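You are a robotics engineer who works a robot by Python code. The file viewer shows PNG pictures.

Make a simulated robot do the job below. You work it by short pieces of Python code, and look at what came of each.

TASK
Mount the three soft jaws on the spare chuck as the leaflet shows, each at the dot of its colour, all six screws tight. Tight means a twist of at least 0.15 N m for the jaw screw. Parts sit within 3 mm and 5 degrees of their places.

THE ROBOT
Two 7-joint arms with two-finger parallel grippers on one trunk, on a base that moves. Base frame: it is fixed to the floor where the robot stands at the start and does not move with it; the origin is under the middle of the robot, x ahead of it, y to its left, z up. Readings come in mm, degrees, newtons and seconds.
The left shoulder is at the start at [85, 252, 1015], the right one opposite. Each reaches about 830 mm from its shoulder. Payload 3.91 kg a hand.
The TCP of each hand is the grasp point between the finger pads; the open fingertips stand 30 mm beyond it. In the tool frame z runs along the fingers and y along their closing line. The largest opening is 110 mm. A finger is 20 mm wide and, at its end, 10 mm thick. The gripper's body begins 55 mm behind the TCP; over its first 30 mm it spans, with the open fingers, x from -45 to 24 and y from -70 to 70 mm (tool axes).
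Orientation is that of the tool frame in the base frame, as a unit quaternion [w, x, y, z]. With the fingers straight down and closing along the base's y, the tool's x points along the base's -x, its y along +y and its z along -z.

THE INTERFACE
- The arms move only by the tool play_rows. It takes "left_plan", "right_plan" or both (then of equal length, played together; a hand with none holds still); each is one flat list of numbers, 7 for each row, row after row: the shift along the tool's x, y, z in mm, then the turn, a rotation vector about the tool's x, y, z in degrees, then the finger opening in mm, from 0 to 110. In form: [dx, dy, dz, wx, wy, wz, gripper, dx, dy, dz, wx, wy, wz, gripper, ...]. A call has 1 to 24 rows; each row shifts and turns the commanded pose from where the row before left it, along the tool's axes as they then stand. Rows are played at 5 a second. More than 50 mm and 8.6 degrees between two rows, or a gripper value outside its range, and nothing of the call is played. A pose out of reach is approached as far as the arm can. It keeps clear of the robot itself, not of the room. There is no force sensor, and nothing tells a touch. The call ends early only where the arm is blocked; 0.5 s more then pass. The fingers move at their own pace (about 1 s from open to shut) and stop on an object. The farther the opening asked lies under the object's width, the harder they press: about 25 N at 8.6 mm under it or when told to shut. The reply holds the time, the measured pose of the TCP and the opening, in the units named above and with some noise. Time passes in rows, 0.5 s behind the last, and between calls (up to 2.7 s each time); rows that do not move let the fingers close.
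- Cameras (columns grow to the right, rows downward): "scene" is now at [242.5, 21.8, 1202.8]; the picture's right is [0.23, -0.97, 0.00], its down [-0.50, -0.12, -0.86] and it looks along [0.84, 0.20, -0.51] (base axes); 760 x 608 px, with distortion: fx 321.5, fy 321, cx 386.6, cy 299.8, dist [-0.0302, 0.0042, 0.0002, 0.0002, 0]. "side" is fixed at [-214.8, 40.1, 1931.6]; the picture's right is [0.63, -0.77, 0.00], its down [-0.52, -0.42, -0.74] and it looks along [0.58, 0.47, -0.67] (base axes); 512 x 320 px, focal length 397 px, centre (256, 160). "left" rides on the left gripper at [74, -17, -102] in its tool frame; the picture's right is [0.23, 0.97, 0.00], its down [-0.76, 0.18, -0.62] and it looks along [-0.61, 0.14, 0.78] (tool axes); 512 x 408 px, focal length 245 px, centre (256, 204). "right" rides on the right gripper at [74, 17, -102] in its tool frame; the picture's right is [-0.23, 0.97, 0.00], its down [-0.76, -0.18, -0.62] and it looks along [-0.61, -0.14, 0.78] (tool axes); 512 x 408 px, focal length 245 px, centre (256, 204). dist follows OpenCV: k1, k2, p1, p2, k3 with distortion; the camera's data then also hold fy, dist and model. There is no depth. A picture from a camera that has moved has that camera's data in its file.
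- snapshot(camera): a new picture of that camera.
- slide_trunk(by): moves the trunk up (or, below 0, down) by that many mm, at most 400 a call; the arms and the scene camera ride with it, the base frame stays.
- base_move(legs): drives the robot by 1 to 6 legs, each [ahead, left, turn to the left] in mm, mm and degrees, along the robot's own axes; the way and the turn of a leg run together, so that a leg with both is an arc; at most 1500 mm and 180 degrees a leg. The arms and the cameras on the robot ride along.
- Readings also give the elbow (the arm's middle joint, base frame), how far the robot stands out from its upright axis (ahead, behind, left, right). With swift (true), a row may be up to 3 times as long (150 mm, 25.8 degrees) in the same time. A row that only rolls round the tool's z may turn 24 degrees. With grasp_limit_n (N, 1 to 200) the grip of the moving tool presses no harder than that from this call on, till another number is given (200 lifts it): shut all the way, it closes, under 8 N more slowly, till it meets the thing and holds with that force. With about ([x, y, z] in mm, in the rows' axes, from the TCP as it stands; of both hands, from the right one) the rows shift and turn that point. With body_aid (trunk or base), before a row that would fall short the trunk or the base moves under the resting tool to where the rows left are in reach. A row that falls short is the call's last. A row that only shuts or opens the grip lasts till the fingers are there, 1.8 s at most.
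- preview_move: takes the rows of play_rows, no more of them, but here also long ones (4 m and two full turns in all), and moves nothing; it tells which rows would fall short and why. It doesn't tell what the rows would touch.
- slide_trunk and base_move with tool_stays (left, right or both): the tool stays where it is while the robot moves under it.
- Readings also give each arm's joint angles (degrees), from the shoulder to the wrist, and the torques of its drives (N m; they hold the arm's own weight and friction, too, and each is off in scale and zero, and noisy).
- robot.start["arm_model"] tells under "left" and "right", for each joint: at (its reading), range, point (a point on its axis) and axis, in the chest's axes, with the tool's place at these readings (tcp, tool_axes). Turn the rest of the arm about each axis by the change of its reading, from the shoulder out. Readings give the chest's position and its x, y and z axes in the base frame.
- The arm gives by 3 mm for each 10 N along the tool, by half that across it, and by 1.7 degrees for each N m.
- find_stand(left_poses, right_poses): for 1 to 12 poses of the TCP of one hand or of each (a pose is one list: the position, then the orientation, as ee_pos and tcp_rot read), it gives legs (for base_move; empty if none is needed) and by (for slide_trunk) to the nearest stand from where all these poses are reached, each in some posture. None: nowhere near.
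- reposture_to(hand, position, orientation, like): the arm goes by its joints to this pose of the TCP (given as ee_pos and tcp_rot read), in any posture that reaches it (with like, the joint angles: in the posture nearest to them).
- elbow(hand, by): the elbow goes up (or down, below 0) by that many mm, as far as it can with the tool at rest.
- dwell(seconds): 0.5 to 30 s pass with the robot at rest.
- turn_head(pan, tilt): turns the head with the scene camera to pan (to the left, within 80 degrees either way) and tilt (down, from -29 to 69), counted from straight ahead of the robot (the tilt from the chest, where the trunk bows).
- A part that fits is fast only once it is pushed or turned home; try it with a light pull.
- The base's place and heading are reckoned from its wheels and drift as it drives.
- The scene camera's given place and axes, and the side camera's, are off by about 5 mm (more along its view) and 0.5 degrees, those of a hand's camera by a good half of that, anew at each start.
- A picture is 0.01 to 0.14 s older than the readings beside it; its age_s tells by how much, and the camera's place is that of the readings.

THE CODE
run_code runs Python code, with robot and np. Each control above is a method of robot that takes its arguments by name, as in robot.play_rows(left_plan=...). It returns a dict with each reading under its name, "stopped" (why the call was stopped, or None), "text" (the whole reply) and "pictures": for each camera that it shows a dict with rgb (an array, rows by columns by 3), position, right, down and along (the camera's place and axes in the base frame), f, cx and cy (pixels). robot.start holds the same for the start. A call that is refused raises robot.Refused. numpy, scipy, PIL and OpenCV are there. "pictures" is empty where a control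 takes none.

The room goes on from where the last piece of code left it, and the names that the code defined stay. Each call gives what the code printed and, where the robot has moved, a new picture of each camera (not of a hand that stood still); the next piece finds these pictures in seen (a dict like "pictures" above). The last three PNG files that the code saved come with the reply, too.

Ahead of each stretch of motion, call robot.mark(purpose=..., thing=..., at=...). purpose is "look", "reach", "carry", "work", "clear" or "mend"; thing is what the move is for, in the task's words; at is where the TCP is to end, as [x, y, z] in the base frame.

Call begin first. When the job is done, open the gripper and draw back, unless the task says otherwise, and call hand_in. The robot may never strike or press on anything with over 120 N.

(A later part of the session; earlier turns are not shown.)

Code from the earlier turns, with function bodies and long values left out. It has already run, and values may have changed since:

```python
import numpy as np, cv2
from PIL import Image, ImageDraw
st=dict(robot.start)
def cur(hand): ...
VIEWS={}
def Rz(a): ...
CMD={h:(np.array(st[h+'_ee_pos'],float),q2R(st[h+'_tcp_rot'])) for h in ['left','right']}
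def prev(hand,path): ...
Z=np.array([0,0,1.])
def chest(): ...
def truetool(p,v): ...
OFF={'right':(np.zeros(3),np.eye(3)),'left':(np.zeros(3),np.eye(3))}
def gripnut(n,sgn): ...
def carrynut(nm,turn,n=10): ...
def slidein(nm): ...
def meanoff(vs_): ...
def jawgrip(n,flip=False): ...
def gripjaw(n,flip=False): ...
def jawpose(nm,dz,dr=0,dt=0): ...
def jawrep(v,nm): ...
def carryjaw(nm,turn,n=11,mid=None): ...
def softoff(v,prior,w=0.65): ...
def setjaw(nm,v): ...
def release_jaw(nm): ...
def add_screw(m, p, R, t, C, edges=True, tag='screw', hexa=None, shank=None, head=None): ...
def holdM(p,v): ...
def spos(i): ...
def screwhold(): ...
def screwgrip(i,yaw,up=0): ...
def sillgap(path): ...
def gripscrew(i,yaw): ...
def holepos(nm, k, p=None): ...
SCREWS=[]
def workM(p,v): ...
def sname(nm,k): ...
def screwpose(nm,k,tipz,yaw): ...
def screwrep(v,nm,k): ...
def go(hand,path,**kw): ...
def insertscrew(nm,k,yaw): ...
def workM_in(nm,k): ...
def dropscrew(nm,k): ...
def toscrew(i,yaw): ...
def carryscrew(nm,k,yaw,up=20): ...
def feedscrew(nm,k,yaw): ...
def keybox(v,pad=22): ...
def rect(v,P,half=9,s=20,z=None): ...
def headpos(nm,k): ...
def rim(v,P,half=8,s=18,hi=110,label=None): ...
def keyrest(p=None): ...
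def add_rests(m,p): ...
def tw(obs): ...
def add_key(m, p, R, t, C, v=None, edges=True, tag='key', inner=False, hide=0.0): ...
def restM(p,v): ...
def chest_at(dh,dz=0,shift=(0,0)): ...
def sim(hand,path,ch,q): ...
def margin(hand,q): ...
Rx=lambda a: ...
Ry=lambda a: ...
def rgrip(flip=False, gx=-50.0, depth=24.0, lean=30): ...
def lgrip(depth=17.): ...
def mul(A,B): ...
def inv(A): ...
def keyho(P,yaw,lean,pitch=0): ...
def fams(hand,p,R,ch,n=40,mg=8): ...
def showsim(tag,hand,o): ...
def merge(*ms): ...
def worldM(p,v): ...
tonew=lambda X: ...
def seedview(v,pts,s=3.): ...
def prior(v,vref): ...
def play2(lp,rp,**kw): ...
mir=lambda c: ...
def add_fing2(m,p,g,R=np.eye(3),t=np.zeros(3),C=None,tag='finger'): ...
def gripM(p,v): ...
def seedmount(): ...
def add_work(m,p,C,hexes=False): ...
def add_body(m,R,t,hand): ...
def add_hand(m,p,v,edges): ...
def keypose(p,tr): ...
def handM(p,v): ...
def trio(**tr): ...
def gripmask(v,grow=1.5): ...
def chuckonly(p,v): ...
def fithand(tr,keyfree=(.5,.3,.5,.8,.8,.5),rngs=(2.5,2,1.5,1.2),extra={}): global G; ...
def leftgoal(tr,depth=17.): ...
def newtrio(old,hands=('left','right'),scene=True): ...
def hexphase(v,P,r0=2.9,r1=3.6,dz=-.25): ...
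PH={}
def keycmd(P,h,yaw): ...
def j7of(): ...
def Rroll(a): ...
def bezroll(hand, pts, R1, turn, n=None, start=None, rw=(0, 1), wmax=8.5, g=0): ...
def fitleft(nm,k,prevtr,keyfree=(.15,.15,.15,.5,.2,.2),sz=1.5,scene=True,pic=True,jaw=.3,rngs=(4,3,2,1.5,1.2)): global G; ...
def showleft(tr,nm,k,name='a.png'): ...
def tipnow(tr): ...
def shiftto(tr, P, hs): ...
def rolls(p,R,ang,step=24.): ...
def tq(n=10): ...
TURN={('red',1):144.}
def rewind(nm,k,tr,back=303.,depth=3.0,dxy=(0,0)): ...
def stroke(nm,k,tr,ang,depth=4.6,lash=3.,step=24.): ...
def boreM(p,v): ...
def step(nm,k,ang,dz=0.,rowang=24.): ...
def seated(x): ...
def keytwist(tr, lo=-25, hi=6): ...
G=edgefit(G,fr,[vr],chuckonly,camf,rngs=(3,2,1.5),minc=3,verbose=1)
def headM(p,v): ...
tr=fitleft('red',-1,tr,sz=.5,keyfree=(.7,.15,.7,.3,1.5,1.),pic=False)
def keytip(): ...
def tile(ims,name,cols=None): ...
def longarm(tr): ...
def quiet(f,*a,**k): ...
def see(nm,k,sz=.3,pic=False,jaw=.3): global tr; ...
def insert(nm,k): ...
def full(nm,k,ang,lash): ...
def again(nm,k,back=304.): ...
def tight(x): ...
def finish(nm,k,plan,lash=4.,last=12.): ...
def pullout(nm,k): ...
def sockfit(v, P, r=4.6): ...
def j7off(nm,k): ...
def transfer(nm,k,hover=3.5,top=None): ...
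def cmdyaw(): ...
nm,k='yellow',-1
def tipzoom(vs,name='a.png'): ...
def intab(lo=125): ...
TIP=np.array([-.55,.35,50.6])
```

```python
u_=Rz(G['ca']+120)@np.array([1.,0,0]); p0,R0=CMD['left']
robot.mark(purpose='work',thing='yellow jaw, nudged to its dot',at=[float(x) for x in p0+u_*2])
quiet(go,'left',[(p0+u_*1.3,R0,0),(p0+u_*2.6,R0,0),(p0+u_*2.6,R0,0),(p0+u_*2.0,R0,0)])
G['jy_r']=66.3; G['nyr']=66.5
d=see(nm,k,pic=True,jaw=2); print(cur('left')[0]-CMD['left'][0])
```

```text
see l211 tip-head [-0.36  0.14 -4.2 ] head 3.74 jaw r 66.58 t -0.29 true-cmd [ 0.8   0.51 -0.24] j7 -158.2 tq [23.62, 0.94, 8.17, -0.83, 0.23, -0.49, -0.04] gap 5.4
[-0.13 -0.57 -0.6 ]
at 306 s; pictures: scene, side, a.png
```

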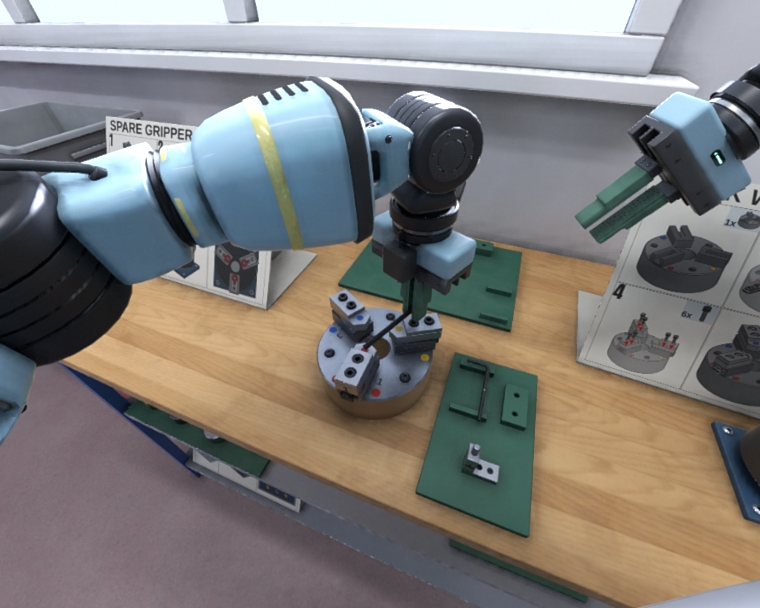

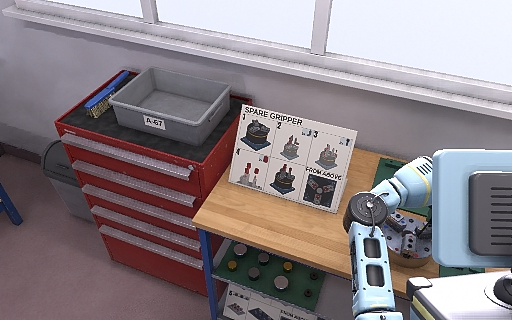

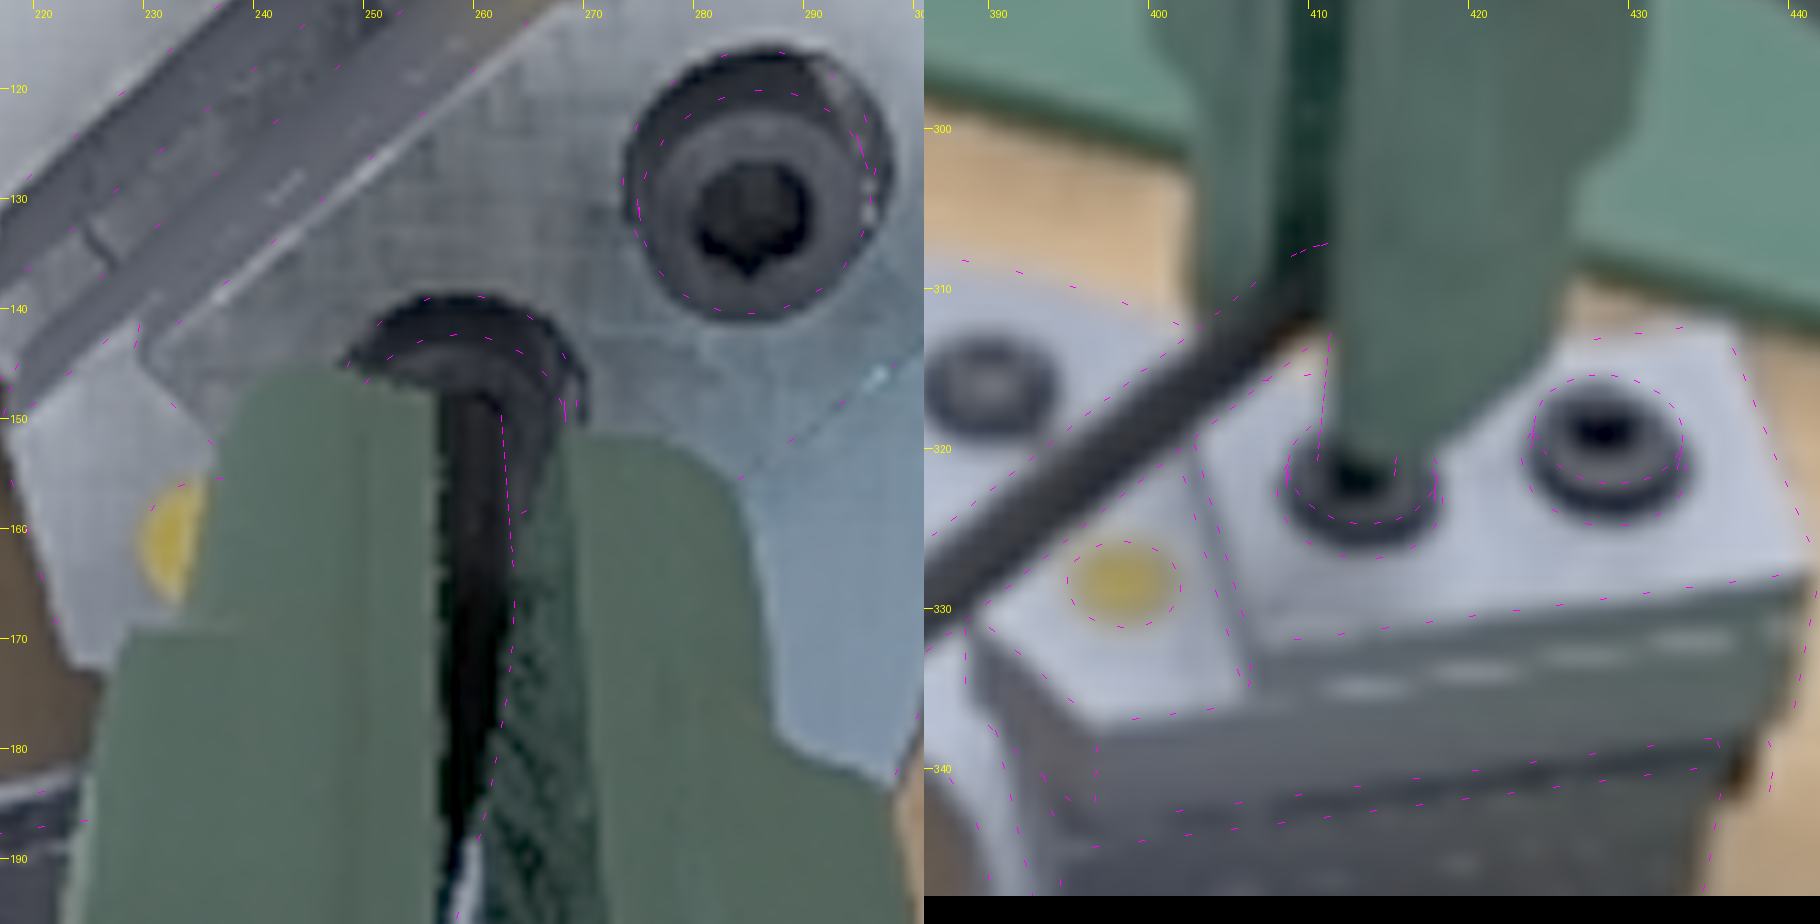

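```python
def again(nm,k,back=304.,dxy=(0,0)):
    quiet(rewind,nm,k,tr,back=back,depth=3.6,dxy=dxy); d=see(nm,k,jaw=.5)
    if d[2]>-2.2: tipzoom([tr['left']],'b.png'); showleft(tr,nm,k); raise RuntimeError('key not in')
robot.mark(purpose='work',thing='yellow inner jaw screw',at=[float(x) for x in CMD['left'][0]-Z*2])
again(nm,k,dxy=(.15,-.4)); tipzoom([tr['left']],'b.png'); showleft(tr,nm,k)
```

```text
see l213 tip-head [-0.45  0.13 -3.55] head 3.79 jaw r 66.61 t -0.27 true-cmd [ 0.6   0.58 -0.13] j7 138.1 tq [22.41, 3.81, 6.85, -3.89, 0.01, 0.14, -0.02] gap 5.3
at 310 s; pictures: scene, left, side, b.png, a.png
```

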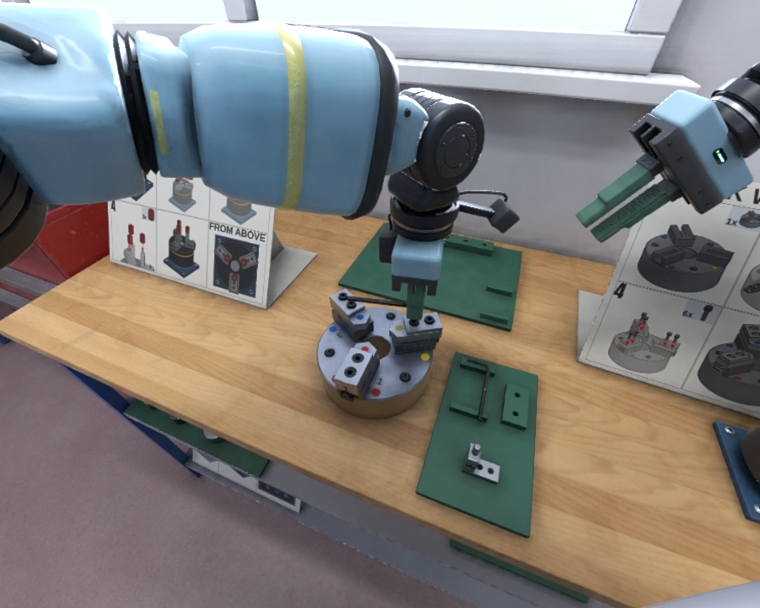

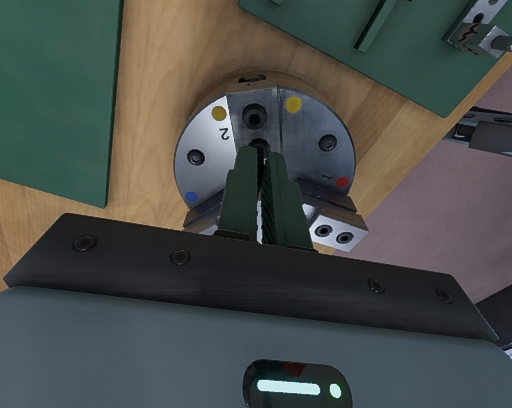

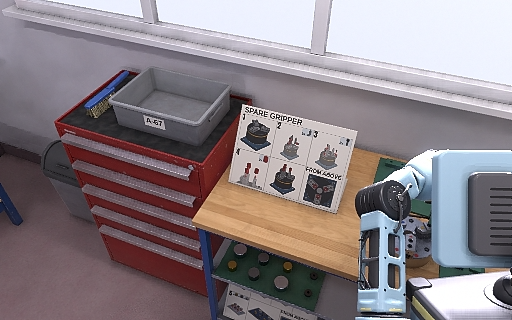

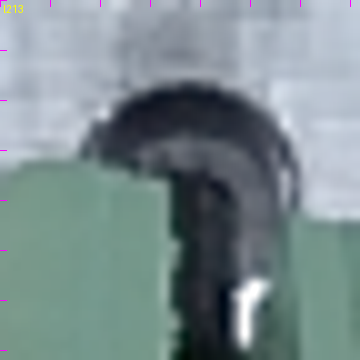

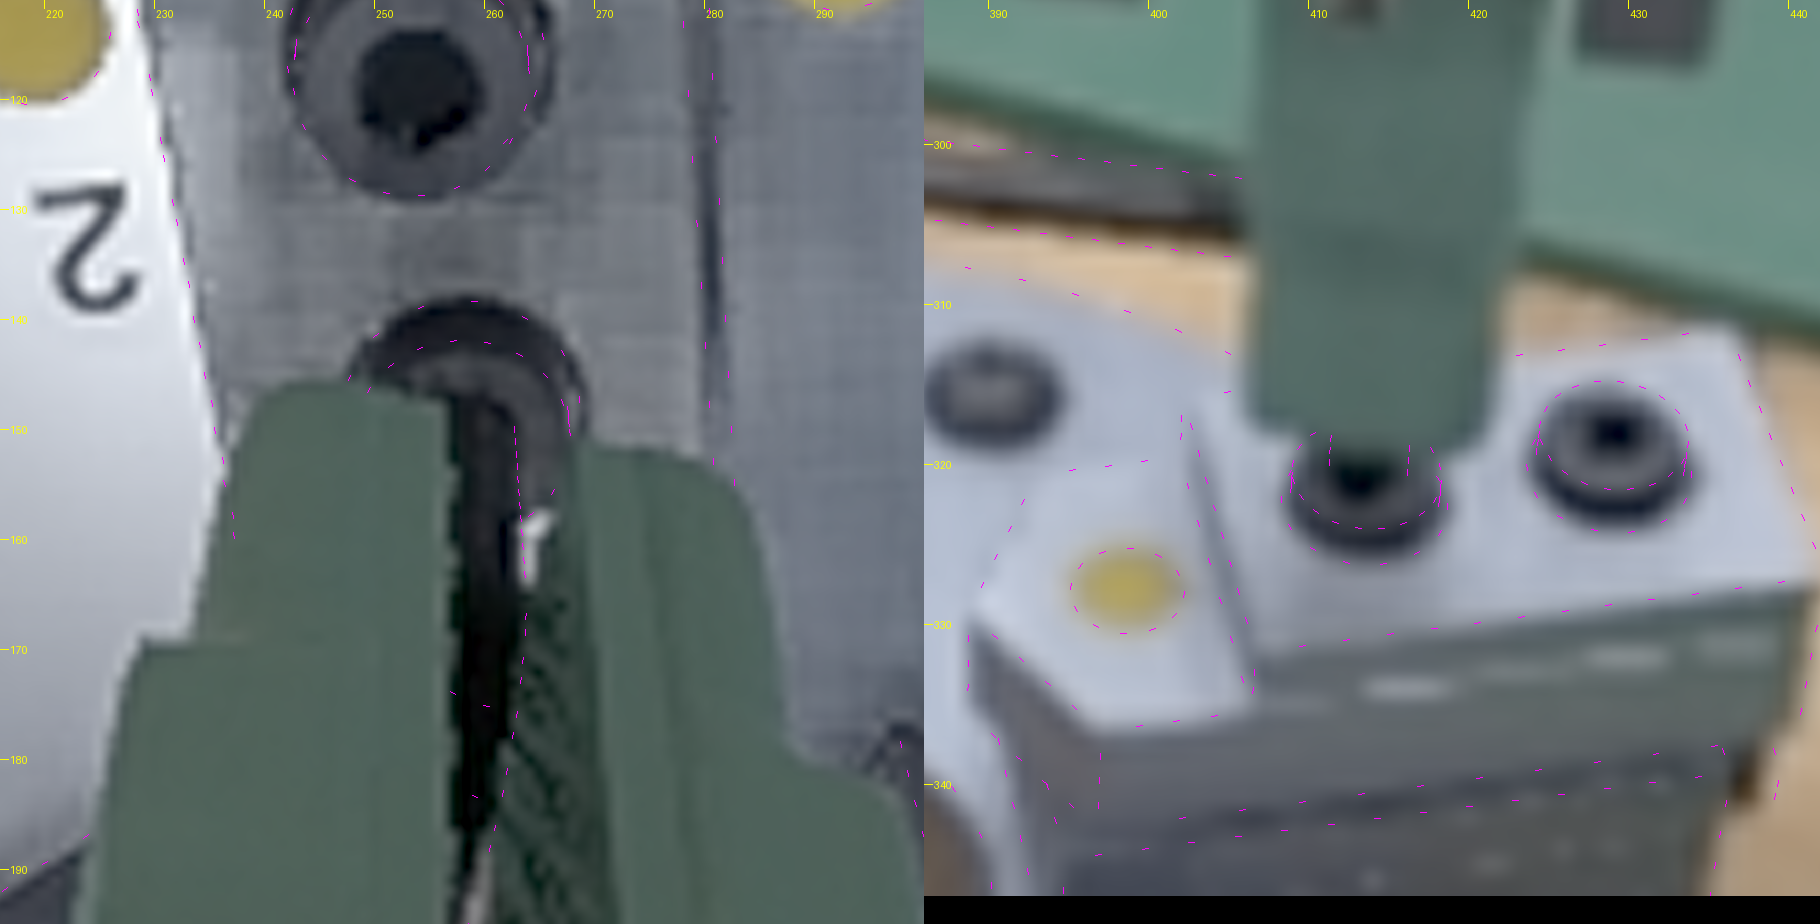

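```python
full(nm,k,304,4); again(nm,k); full(nm,k,304,4); again(nm,k); full(nm,k,304,4); again(nm,k); showleft(tr,nm,k)
```

```text
turned 625.0 allowed [10.0, -340.0]
   see l215 tip-head [ 0.49 -0.3  -3.86] head 2.6 jaw r 66.40 t -0.29 true-cmd [ 1.23  0.75 -0.16] j7 -158.5 tq [23.24, 1.58, 9.19, -0.29, 0.03, -0.03, 0.0] gap 5.3
   see l217 tip-head [-0.4  -0.21 -4.2 ] head 2.63 jaw r 66.51 t -0.35 true-cmd [ 0.41  0.43 -0.73] j7 137.6 tq [22.17, 3.26, 6.73, -4.14, 0.09, -0.02, -0.04] gap 5.3
turned 925.0 allowed [10.0, -340.0]
   see l219 tip-head [ 0.26 -0.19 -3.74] head 1.59 jaw r 66.43 t -0.35 true-cmd [ 0.62  0.73 -0.49] j7 -158.3 tq [24.12, 1.5, 8.6, -0.62, 0.14, 0.0, 0.03] gap 5.3
   see l221 tip-head [ 0.02  0.06 -3.89] head 1.58 jaw r 66.47 t -0.38 true-cmd [ 0.58  0.43 -0.79] j7 138.0 tq [22.48, 3.5, 6.62, -4.21, 0.01, 0.09, -0.03] gap 5.3
turned 1225.0 allowed [10.0, -340.0]
   see l223 tip-head [ 0.64 -0.52 -3.19] head 0.41 jaw r 66.33 t -0.35 true-cmd [ 0.96  0.5  -0.13] j7 -158.3 tq [23.46, 1.49, 8.53, -0.34, 0.22, -0.22, -0.01] gap 5.3
   see l225 tip-head [-0.64  0.43  0.49] head 0.46 jaw r 66.41 t -0.37 true-cmd [-0.33  1.01  4.01] j7 138.0 tq [18.13, 2.81, 4.78, -2.48, 0.04, 0.15, -0.01] gap 5.3
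Traceback (most recent call last):
  File "code197", line 1, in <module>
    full(nm,k,304,4); again(nm,k); full(nm,k,304,4); again(nm,k); full(nm,k,304,4); again(nm,k); showleft(tr,nm,k)
                                                                                    ~~~~~^^^^^^
  File "code196", line 3, in again
    if d[2]>-2.2: tipzoom([tr['left']],'b.png'); showleft(tr,nm,k); raise RuntimeError('key not in')
                                                                    ^^^^^^^^^^^^^^^^^^^^^^^^^^^^^^^^
RuntimeError: key not in
at 332 s; pictures: scene, side, b.png, a.png
```

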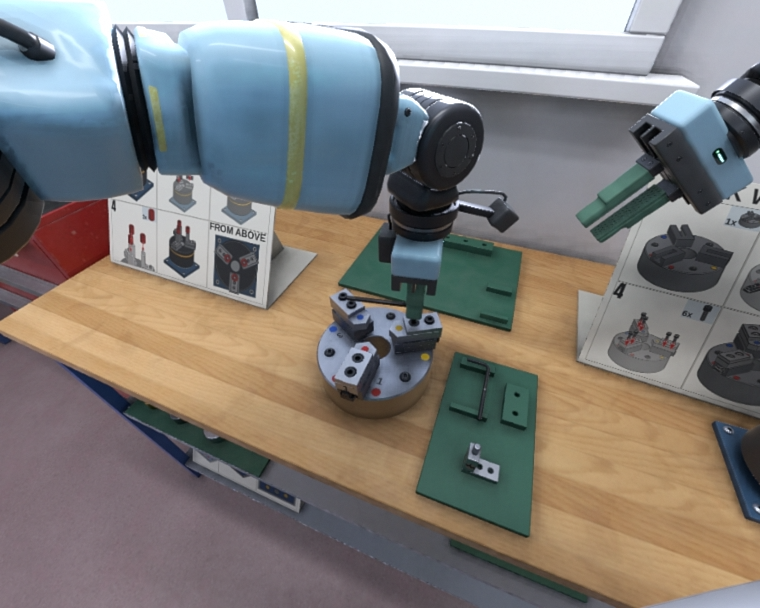

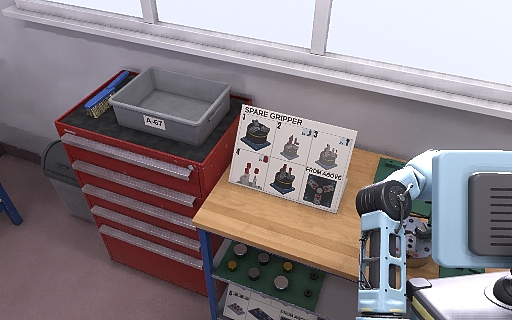

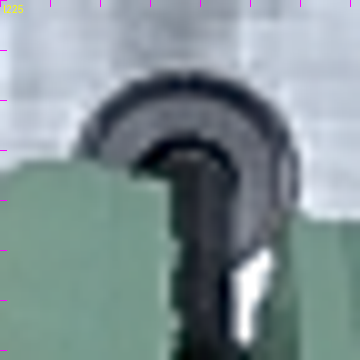

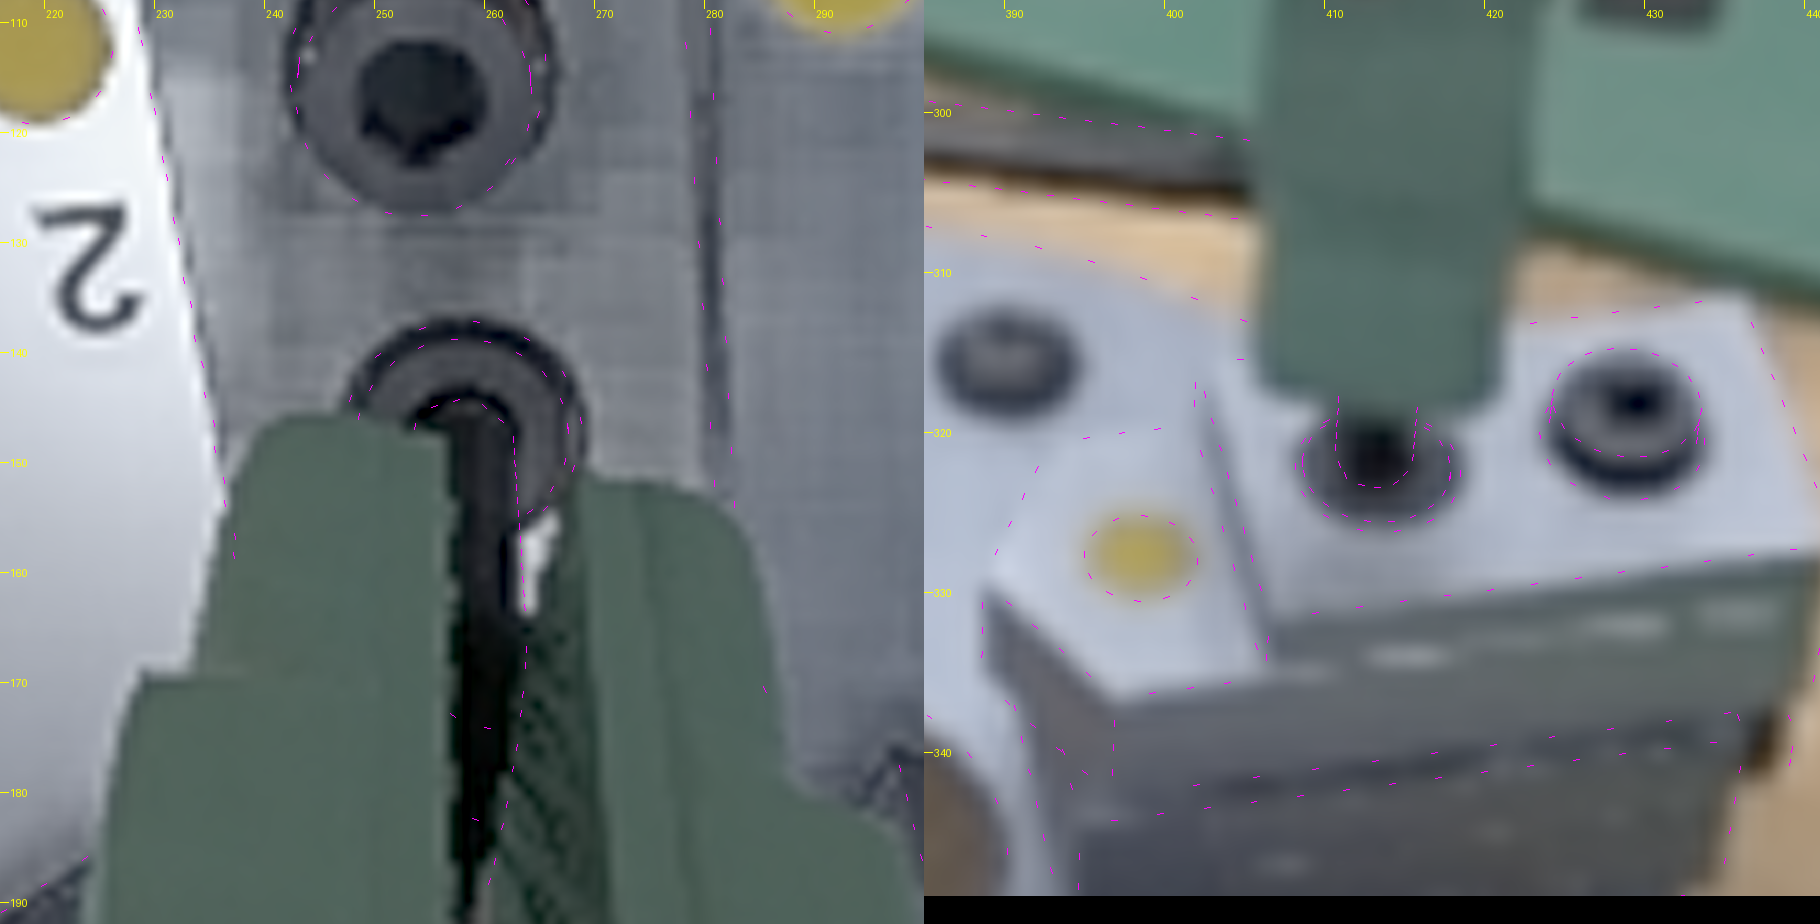

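```python
p0,R0=CMD['left']
robot.mark(purpose='mend',thing='hex key into the yellow inner screw',at=[float(x) for x in p0])
quiet(go,'left',[(p0+Z*5,R0@Rroll(-4),0),(p0+Z*3.6,R0@Rroll(-5),0),(p0+Z*3.,R0@Rroll(0),0),(p0+Z*2.6,R0@Rroll(5),0),(p0+Z*1.6,R0@Rroll(8),0)])
d=see(nm,k); tipzoom(['l225',tr['left']])
```

```text
see l227 tip-head [ 0.31  0.36 -1.77] head 0.41 jaw r 66.41 t -0.35 true-cmd [0.92 1.16 0.1 ] j7 130.5 tq [21.09, 3.19, 6.74, -3.26, -0.02, -0.12, -0.03] gap 5.3
at 333 s; pictures: scene, left, side, a.png
```

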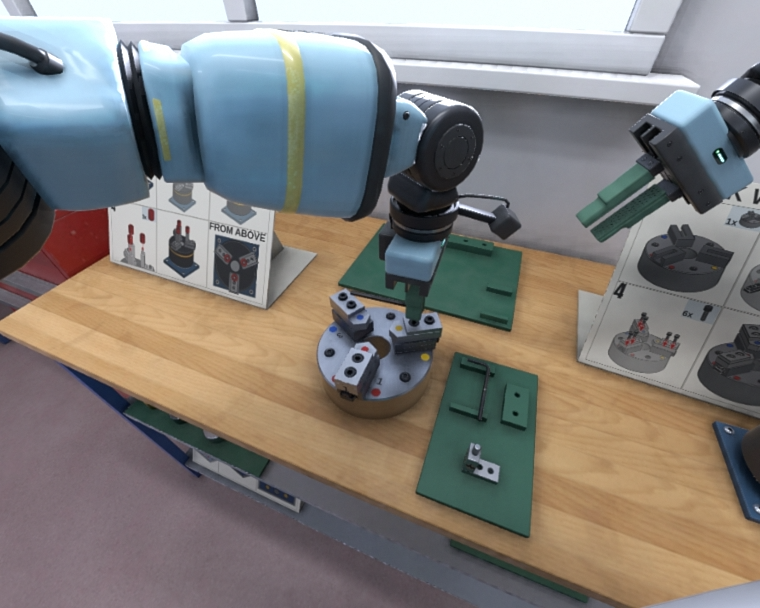

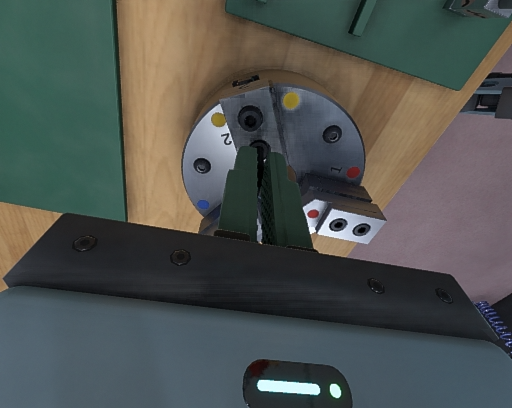

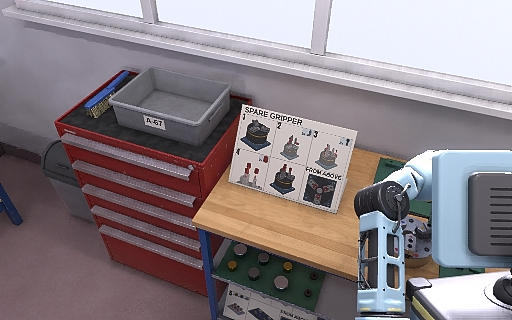

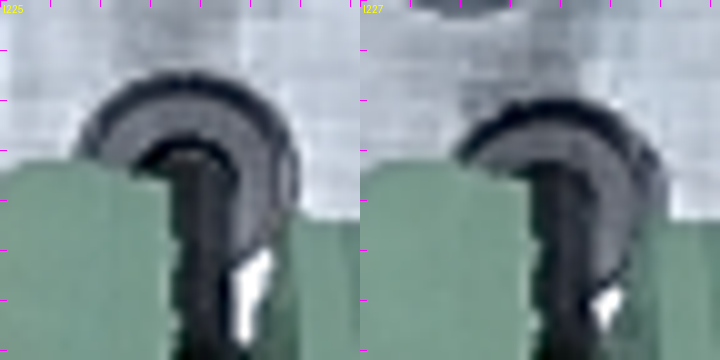

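```python
TURN[(nm,k)]+=8
robot.mark(purpose='work',thing='yellow inner jaw screw',at=[float(x) for x in CMD['left'][0]-Z*3])
ok=finish(nm,k,[1410,1440]); print(ok)
G[sname(nm,k)+'z']=.35; d=see(nm,k,pic=True)
```

```text
yellow -1 turned 1410 j7 -44.9 torque -0.03 gap 5.3 lag -0.09 
yellow -1 turned 1440 j7 -74.1 torque -0.15 gap 5.4 lag 0.32 
yellow -1 turned 1445 j7 -79.2 torque -0.14 gap 5.4 lag 0.09 
yellow -1 turned 1450 j7 -84.1 torque -0.2 gap 5.4 lag 0.33 
yellow -1 turned 1455 j7 -88.8 torque -0.22 gap 5.5 lag 0.43 
yellow -1 turned 1460 j7 -93.6 torque -0.28 gap 5.8 lag 0.5 
True
   see l229 tip-head [ 1.08 -0.52 -3.59] head 0.17 jaw r 66.42 t -0.31 true-cmd [1.42 0.92 0.96] j7 -93.6 tq [21.6, 2.23, 7.31, -0.4, -0.08, -0.61, -0.28] gap 5.8
at 338 s; pictures: scene, left, side, a.png
```

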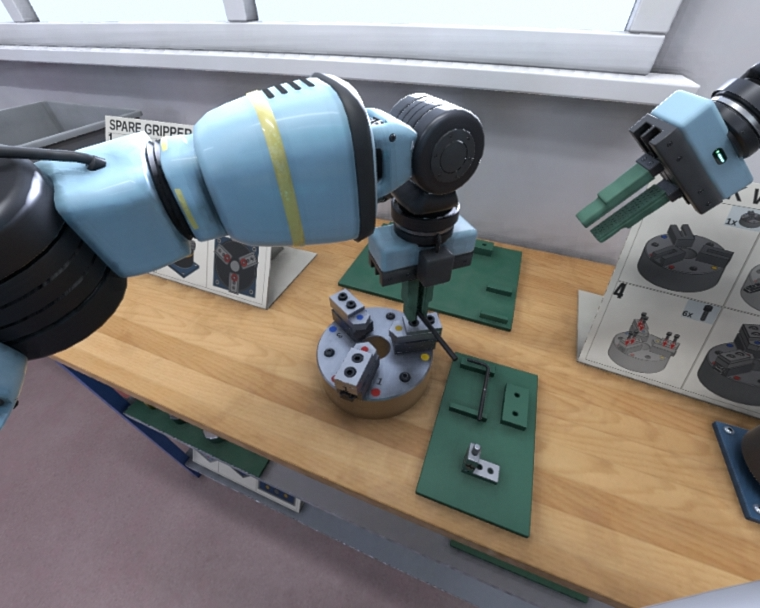

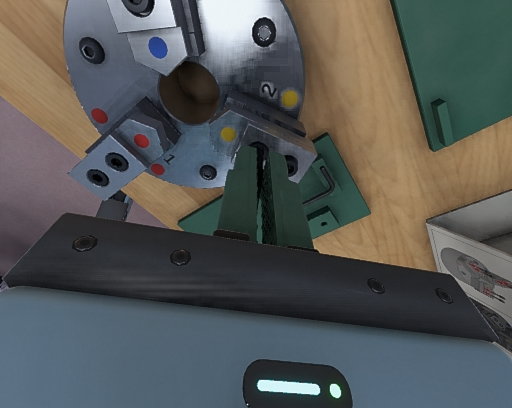

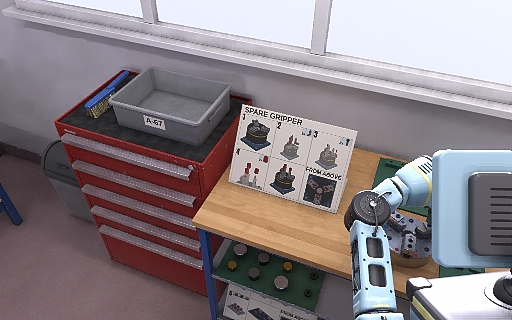

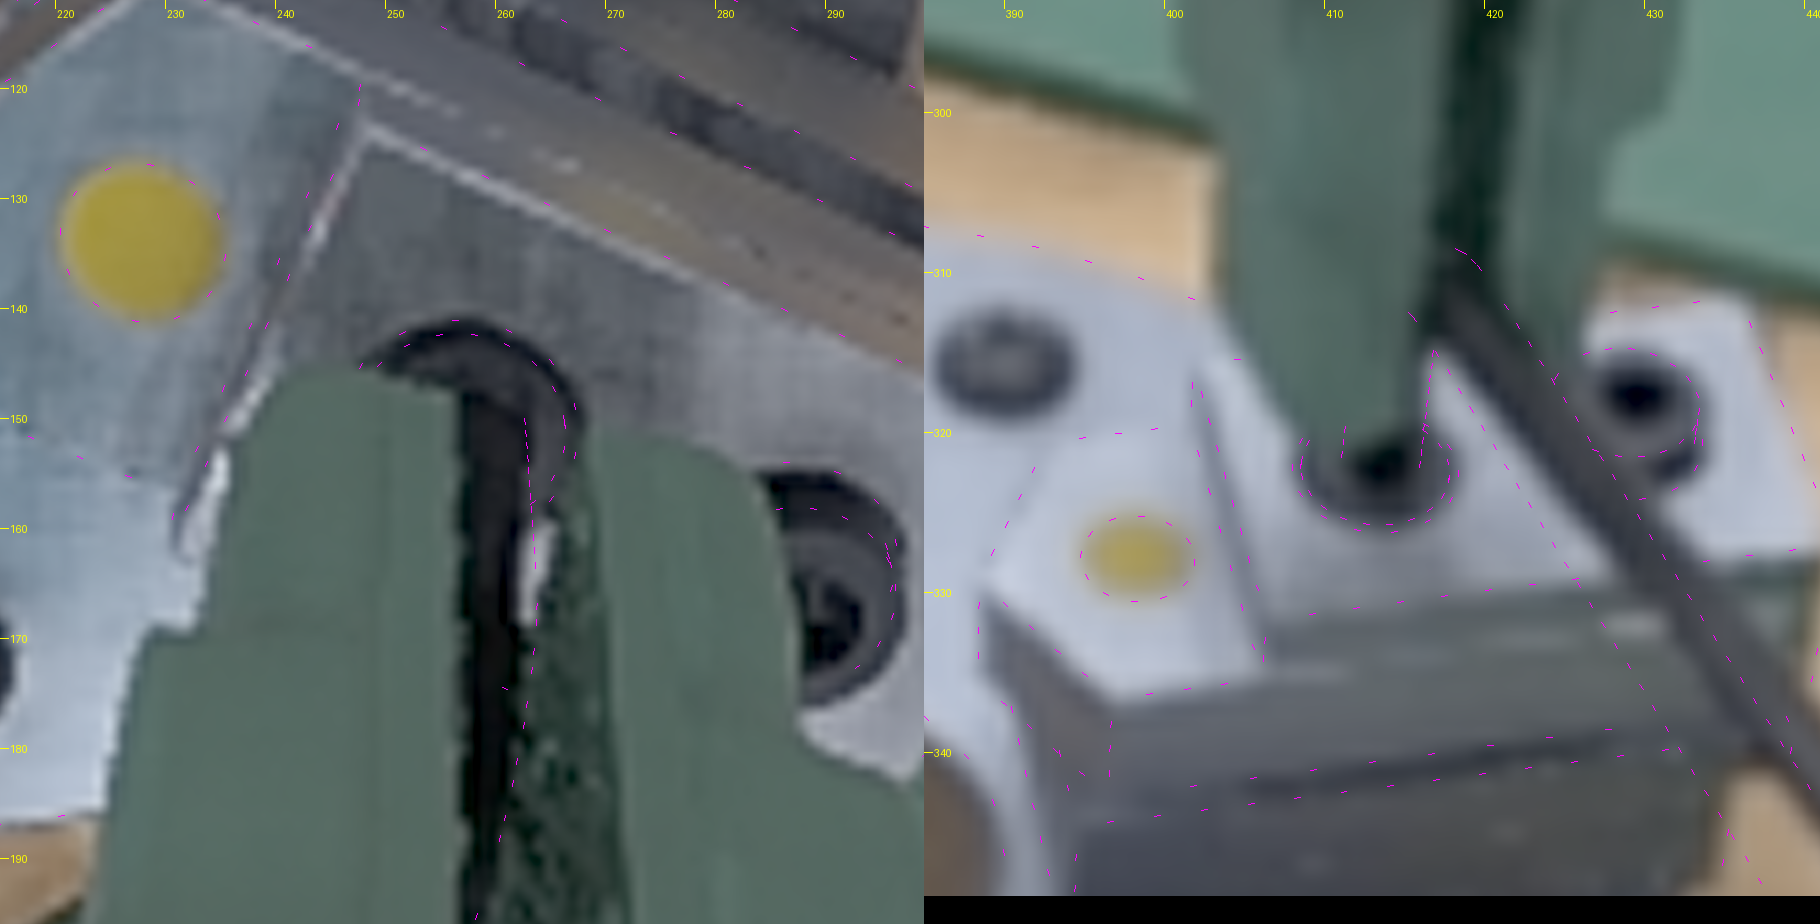

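```python
free=pullout(nm,k); print(free)
if free:
    d=see(nm,k)
    # the outer head, as seen from here
    P=headpos('yellow',1); G['wyo_z']=5.1; P=headpos('yellow',1); ims=[]
    for v in ['l209','l211','l213','l215','l219','l223','l225','l227']:
        try: print(v,sockfit(v,P)); ims.append(rim(v,P))
        except Exception as e: print(v,e)
    W=ims[0].width; sheet=Image.new('RGB',(W*4,W*2))
    for i,im in enumerate(ims): sheet.paste(im,((i%4)*W,(i//4)*W))
    sheet.save('a.png')
```

```text
eased 11.9 err [ 0.09 -1.17 -0.14] tq [24.32, 1.45, 8.59, -1.89, 0.05, -0.08, 0.03] gap 5.6
True
   see l231 tip-head [ 0.46 -0.33  1.42] head 0.08 jaw r 66.47 t -0.25 true-cmd [ 0.8   1.17 -0.11] j7 -82.7 tq [24.32, 1.45, 8.59, -1.89, 0.05, -0.08, 0.03] gap 5.6
l209 (array([ 0.67, -1.24]), [(9.4, 0.07), (7.5, 0.1)])
l211 (array([-0.62, -0.01]), [(8.5, 0.06), (6.6, 0.12)])
l213 (array([-0.5 ,  0.04]), [(7.2, 0.05), (9.9, 0.1)])
l215 (array([-0.16, -0.29]), [(16.7, 0.09), (14.2, 0.1)])
l219 (array([-0.33, -0.21]), [(12.3, 0.12), (11.3, 0.14)])
l223 (array([-0.13, -0.75]), [(9.1, 0.06), (5.2, 0.09)])
l225 (array([-0.34, -0.36]), [(10.7, 0.08), (9.5, 0.12)])
l227 (array([-0.42, -0.07]), [(53.7, 0.06), (56.7, 0.08)])
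at 339 s; pictures: scene, left, side, a.png
```

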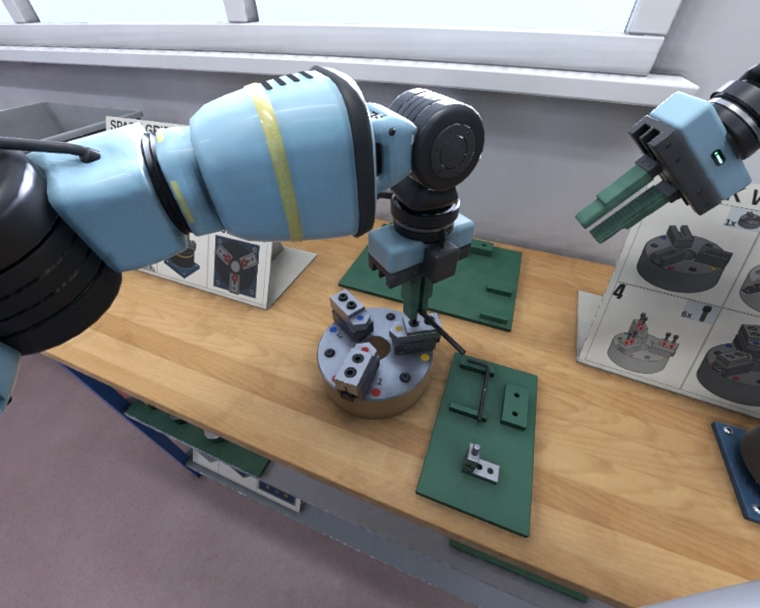

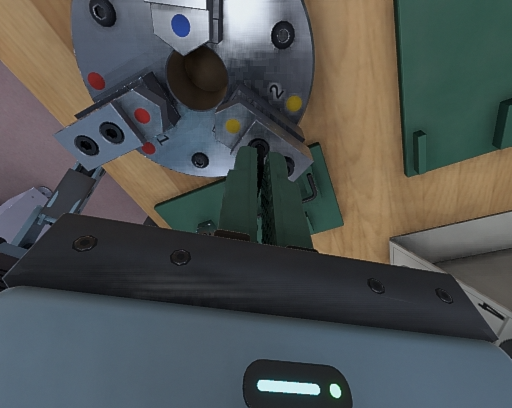

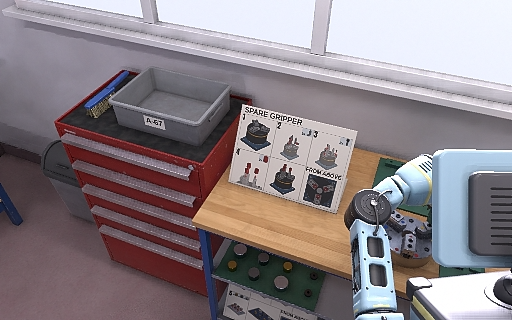

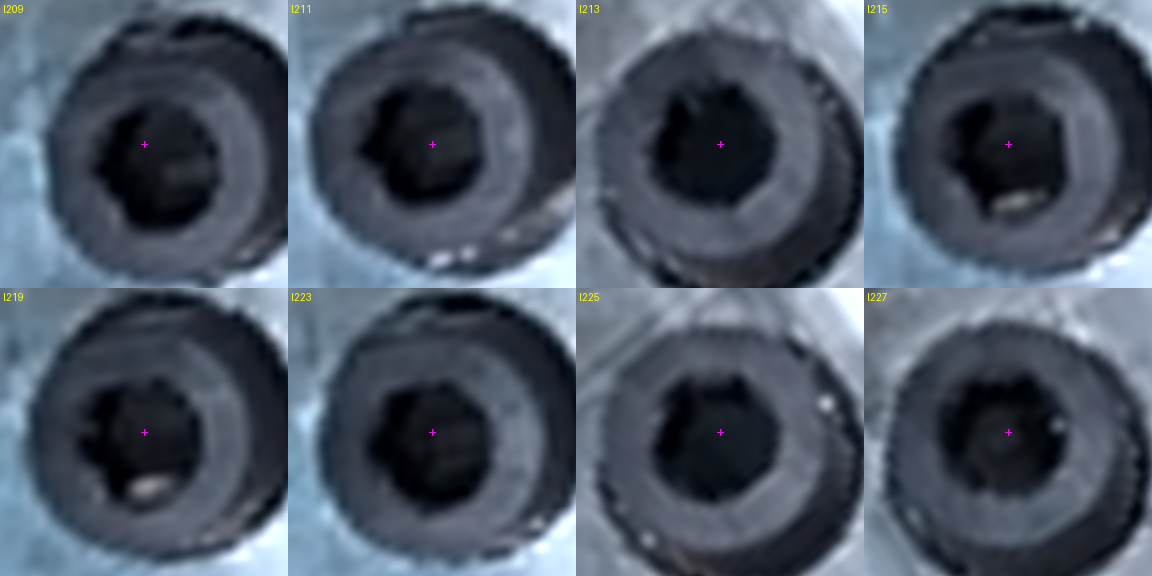

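```python
def transfer(nm,k,hover=3.0,lift=3.5,dry=False):
    p0,R0=CMD['left']; y0=cmdyaw(); 
    for yaw in PH[(nm,k)]+4+60*np.arange(3,-1,-1):
        p,R=keycmd(headpos(nm,k),hover,yaw); top=p[2]+5; a_=np.r_[p0[:2],top+3]; c_=np.r_[p[:2],top+3]
        path=[(p0+Z*lift,R0,0)]; path+=bezroll('left',[a_,c_,p+Z*1],R,yaw-y0,start=path[-1],rw=(0,1),wmax=23.)+[(p,R,0)]
        o=sim('left',path,chest(),st['left_joint angles']); q=o[-1][0]
        if max(x[1] for x in o)<.3 and q[6]<170.5 and q[0]<160 and 'every row' in prev('left',path): break
    tips=np.array([p_+R_@TIP for p_,R_,g in path]); near=[min(t[2]-headpos(*s_)[2] for t in tips if np.linalg.norm((t-headpos(*s_))[:2])<13) for s_ in SCREWS if any(np.linalg.norm((t-headpos(*s_))[:2])<13 for t in tips)]
    print('yaw',round(yaw,1),'from',round(y0,1),'q',q.round(),'rows',len(path),'clear over heads',np.round(near,1))
    if dry: return
    if min(near)<2: raise RuntimeError('low')
    robot.mark(purpose='carry',thing='hex key to the %s %s screw'%(nm,'outer' if k>0 else 'inner'),at=[float(x) for x in p])
    quiet(go,'left',path,swift=True); print('allowed',st.get("left joints allow a turn about the tool's z of"))
def rockin(p,R):
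    # p: command that puts the tip level with the head's top; R: 4 degrees short of the hex's phase
    return [(p+Z*.8,R,0),(p-Z*.7,R,0),(p-Z*1.2,R@Rroll(4),0),(p-Z*1.7,R@Rroll(8),0),(p-Z*2.7,R@Rroll(12),0)]
def insert(nm,k):
    robot.mark(purpose='work',thing='%s %s jaw screw'%(nm,'outer' if k>0 else 'inner'),at=[float(x) for x in CMD['left'][0]-Z*8])
    p,R,_=shiftto(tr,headpos(nm,k),(0,))[0]
    quiet(go,'left',rockin(p,R)); d=see(nm,k); TURN[(nm,k)]=5.
    if d[2]>-1.6: tipzoom([tr['left']],'b.png'); showleft(tr,nm,k); raise RuntimeError('key not in')
def again(nm,k,back=304.,dxy=(0,0)):
    p0,R0=CMD['left']; top=headpos(nm,k)[2]-tipnow(tr)[2]; lev=p0+Z*top+[*dxy,0]; up=lev+Z*2.2
    path=[(p0+Z*(top*.6),R0,0),(up,R0,0)]+rolls(up,R0,-(back+4)); R1=path[-1][1]
    quiet(go,'left',path+rockin(lev,R1)); TURN[(nm,k)]+=4; d=see(nm,k)
    if d[2]>-1.6: tipzoom([tr['left']],'b.png'); showleft(tr,nm,k); raise RuntimeError('key not in')
nm,k='yellow',1; PH[(nm,k)]=8.5; G['wyo_x']=-.2; G['wyo_y']=0; OFF['left']=(np.array([.55,.65,-.4]),OFF['left'][1])
transfer(nm,k); d=see(nm,k,pic=True); tipzoom([tr['left']],'b.png')
```

```text
yaw 132.5 from -110.6 q [ 147.  -11. -114.   65.  128.  -78.  153.] rows 13 clear over heads [3.4 5. ]
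allowed [330.0, 0.0]
   see l233 tip-head [-0.22  0.51  1.8 ] head 4.98 jaw r 66.59 t -0.29 true-cmd [ 0.39  0.98 -1.72] j7 156.1 tq [22.96, 4.04, 7.0, -3.26, -0.09, 0.19, 0.0] gap 5.6
at 342 s; pictures: scene, left, side, a.png, b.png
```

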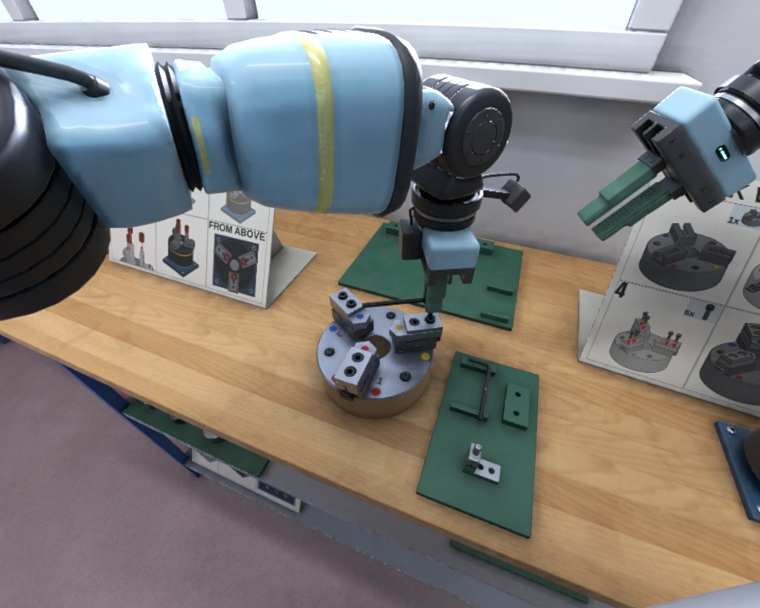

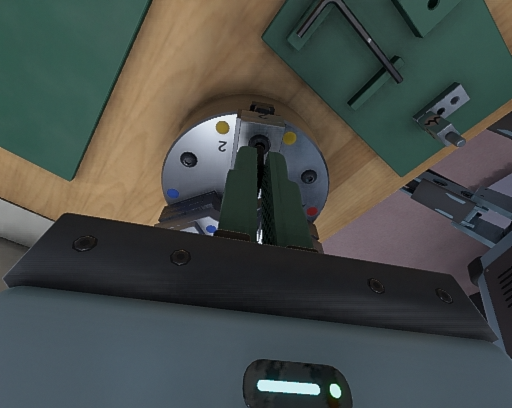

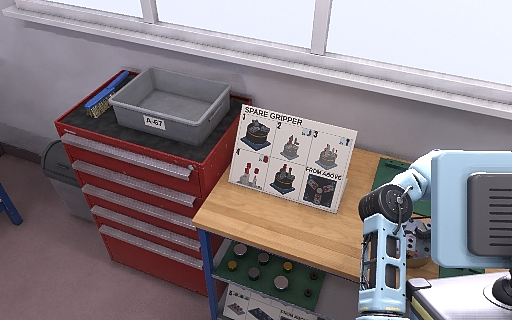

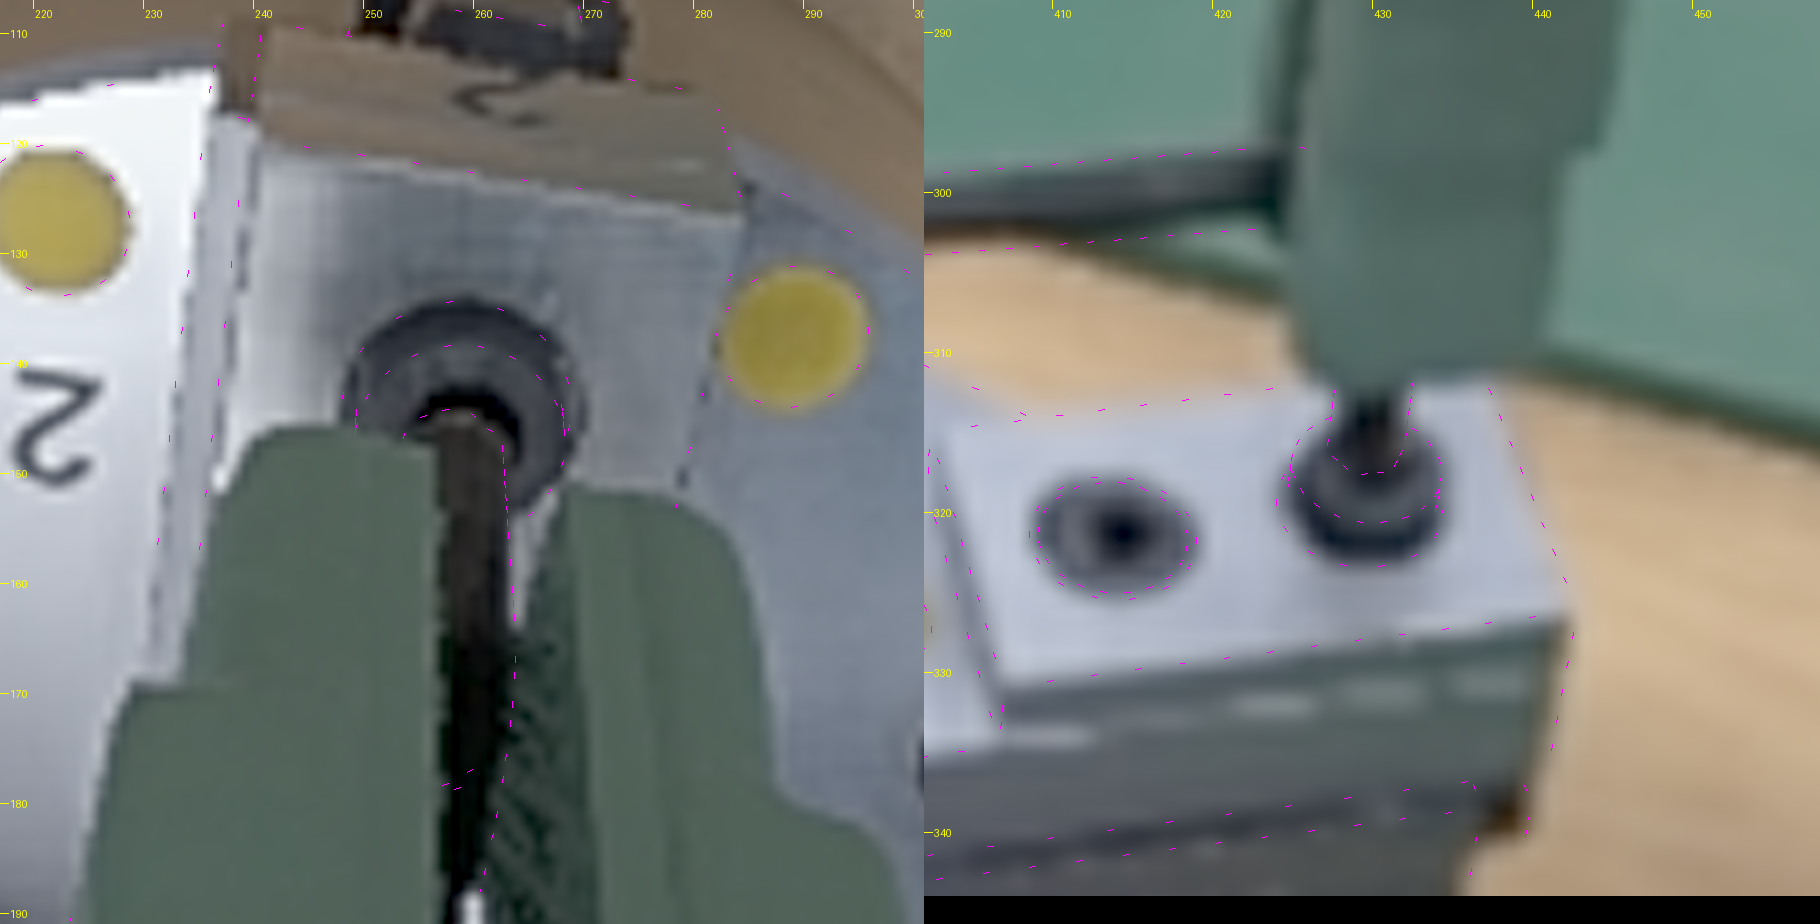

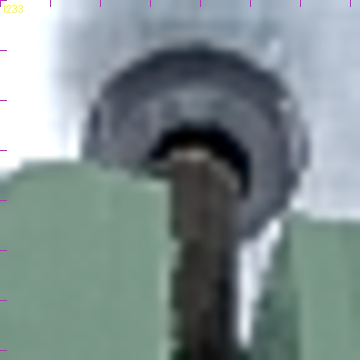

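```python
def insert(nm,k,ex=(0,0,0)):
    robot.mark(purpose='work',thing='%s %s jaw screw'%(nm,'outer' if k>0 else 'inner'),at=[float(x) for x in CMD['left'][0]-Z*8])
    p,R,_=shiftto(tr,headpos(nm,k),(0,))[0]
    quiet(go,'left',rockin(p+R@np.array(ex,float),R)); d=see(nm,k); TURN[(nm,k)]=5.
    if d[2]>-1.6: tipzoom([tr['left']],'b.png'); showleft(tr,nm,k); raise RuntimeError('key not in')
insert(nm,k,ex=(.15,0,.7))
al=st.get("left joints allow a turn about the tool's z of"); print(al,j7of())
full(nm,k,(j7of()+157)/.975,0); showleft(tr,nm,k)
```

```text
see l235 tip-head [ 0.39 -0.47 -2.87] head 4.84 jaw r 66.58 t -0.28 true-cmd [ 0.59  0.67 -1.33] j7 144.9 tq [22.48, 3.23, 7.54, -3.29, -0.01, 0.01, -0.03] gap 5.6
[320.0, -10.0] 144.9
turned 314.64102564102564 allowed [10.0, -330.0]
   see l237 tip-head [ 0.56 -0.9  -3.19] head 3.83 jaw r 66.65 t -0.28 true-cmd [ 0.62  0.43 -0.5 ] j7 -160.4 tq [23.51, 1.81, 8.19, -0.5, -0.12, 0.08, 0.03] gap 5.6
at 347 s; pictures: scene, left, side, a.png
```

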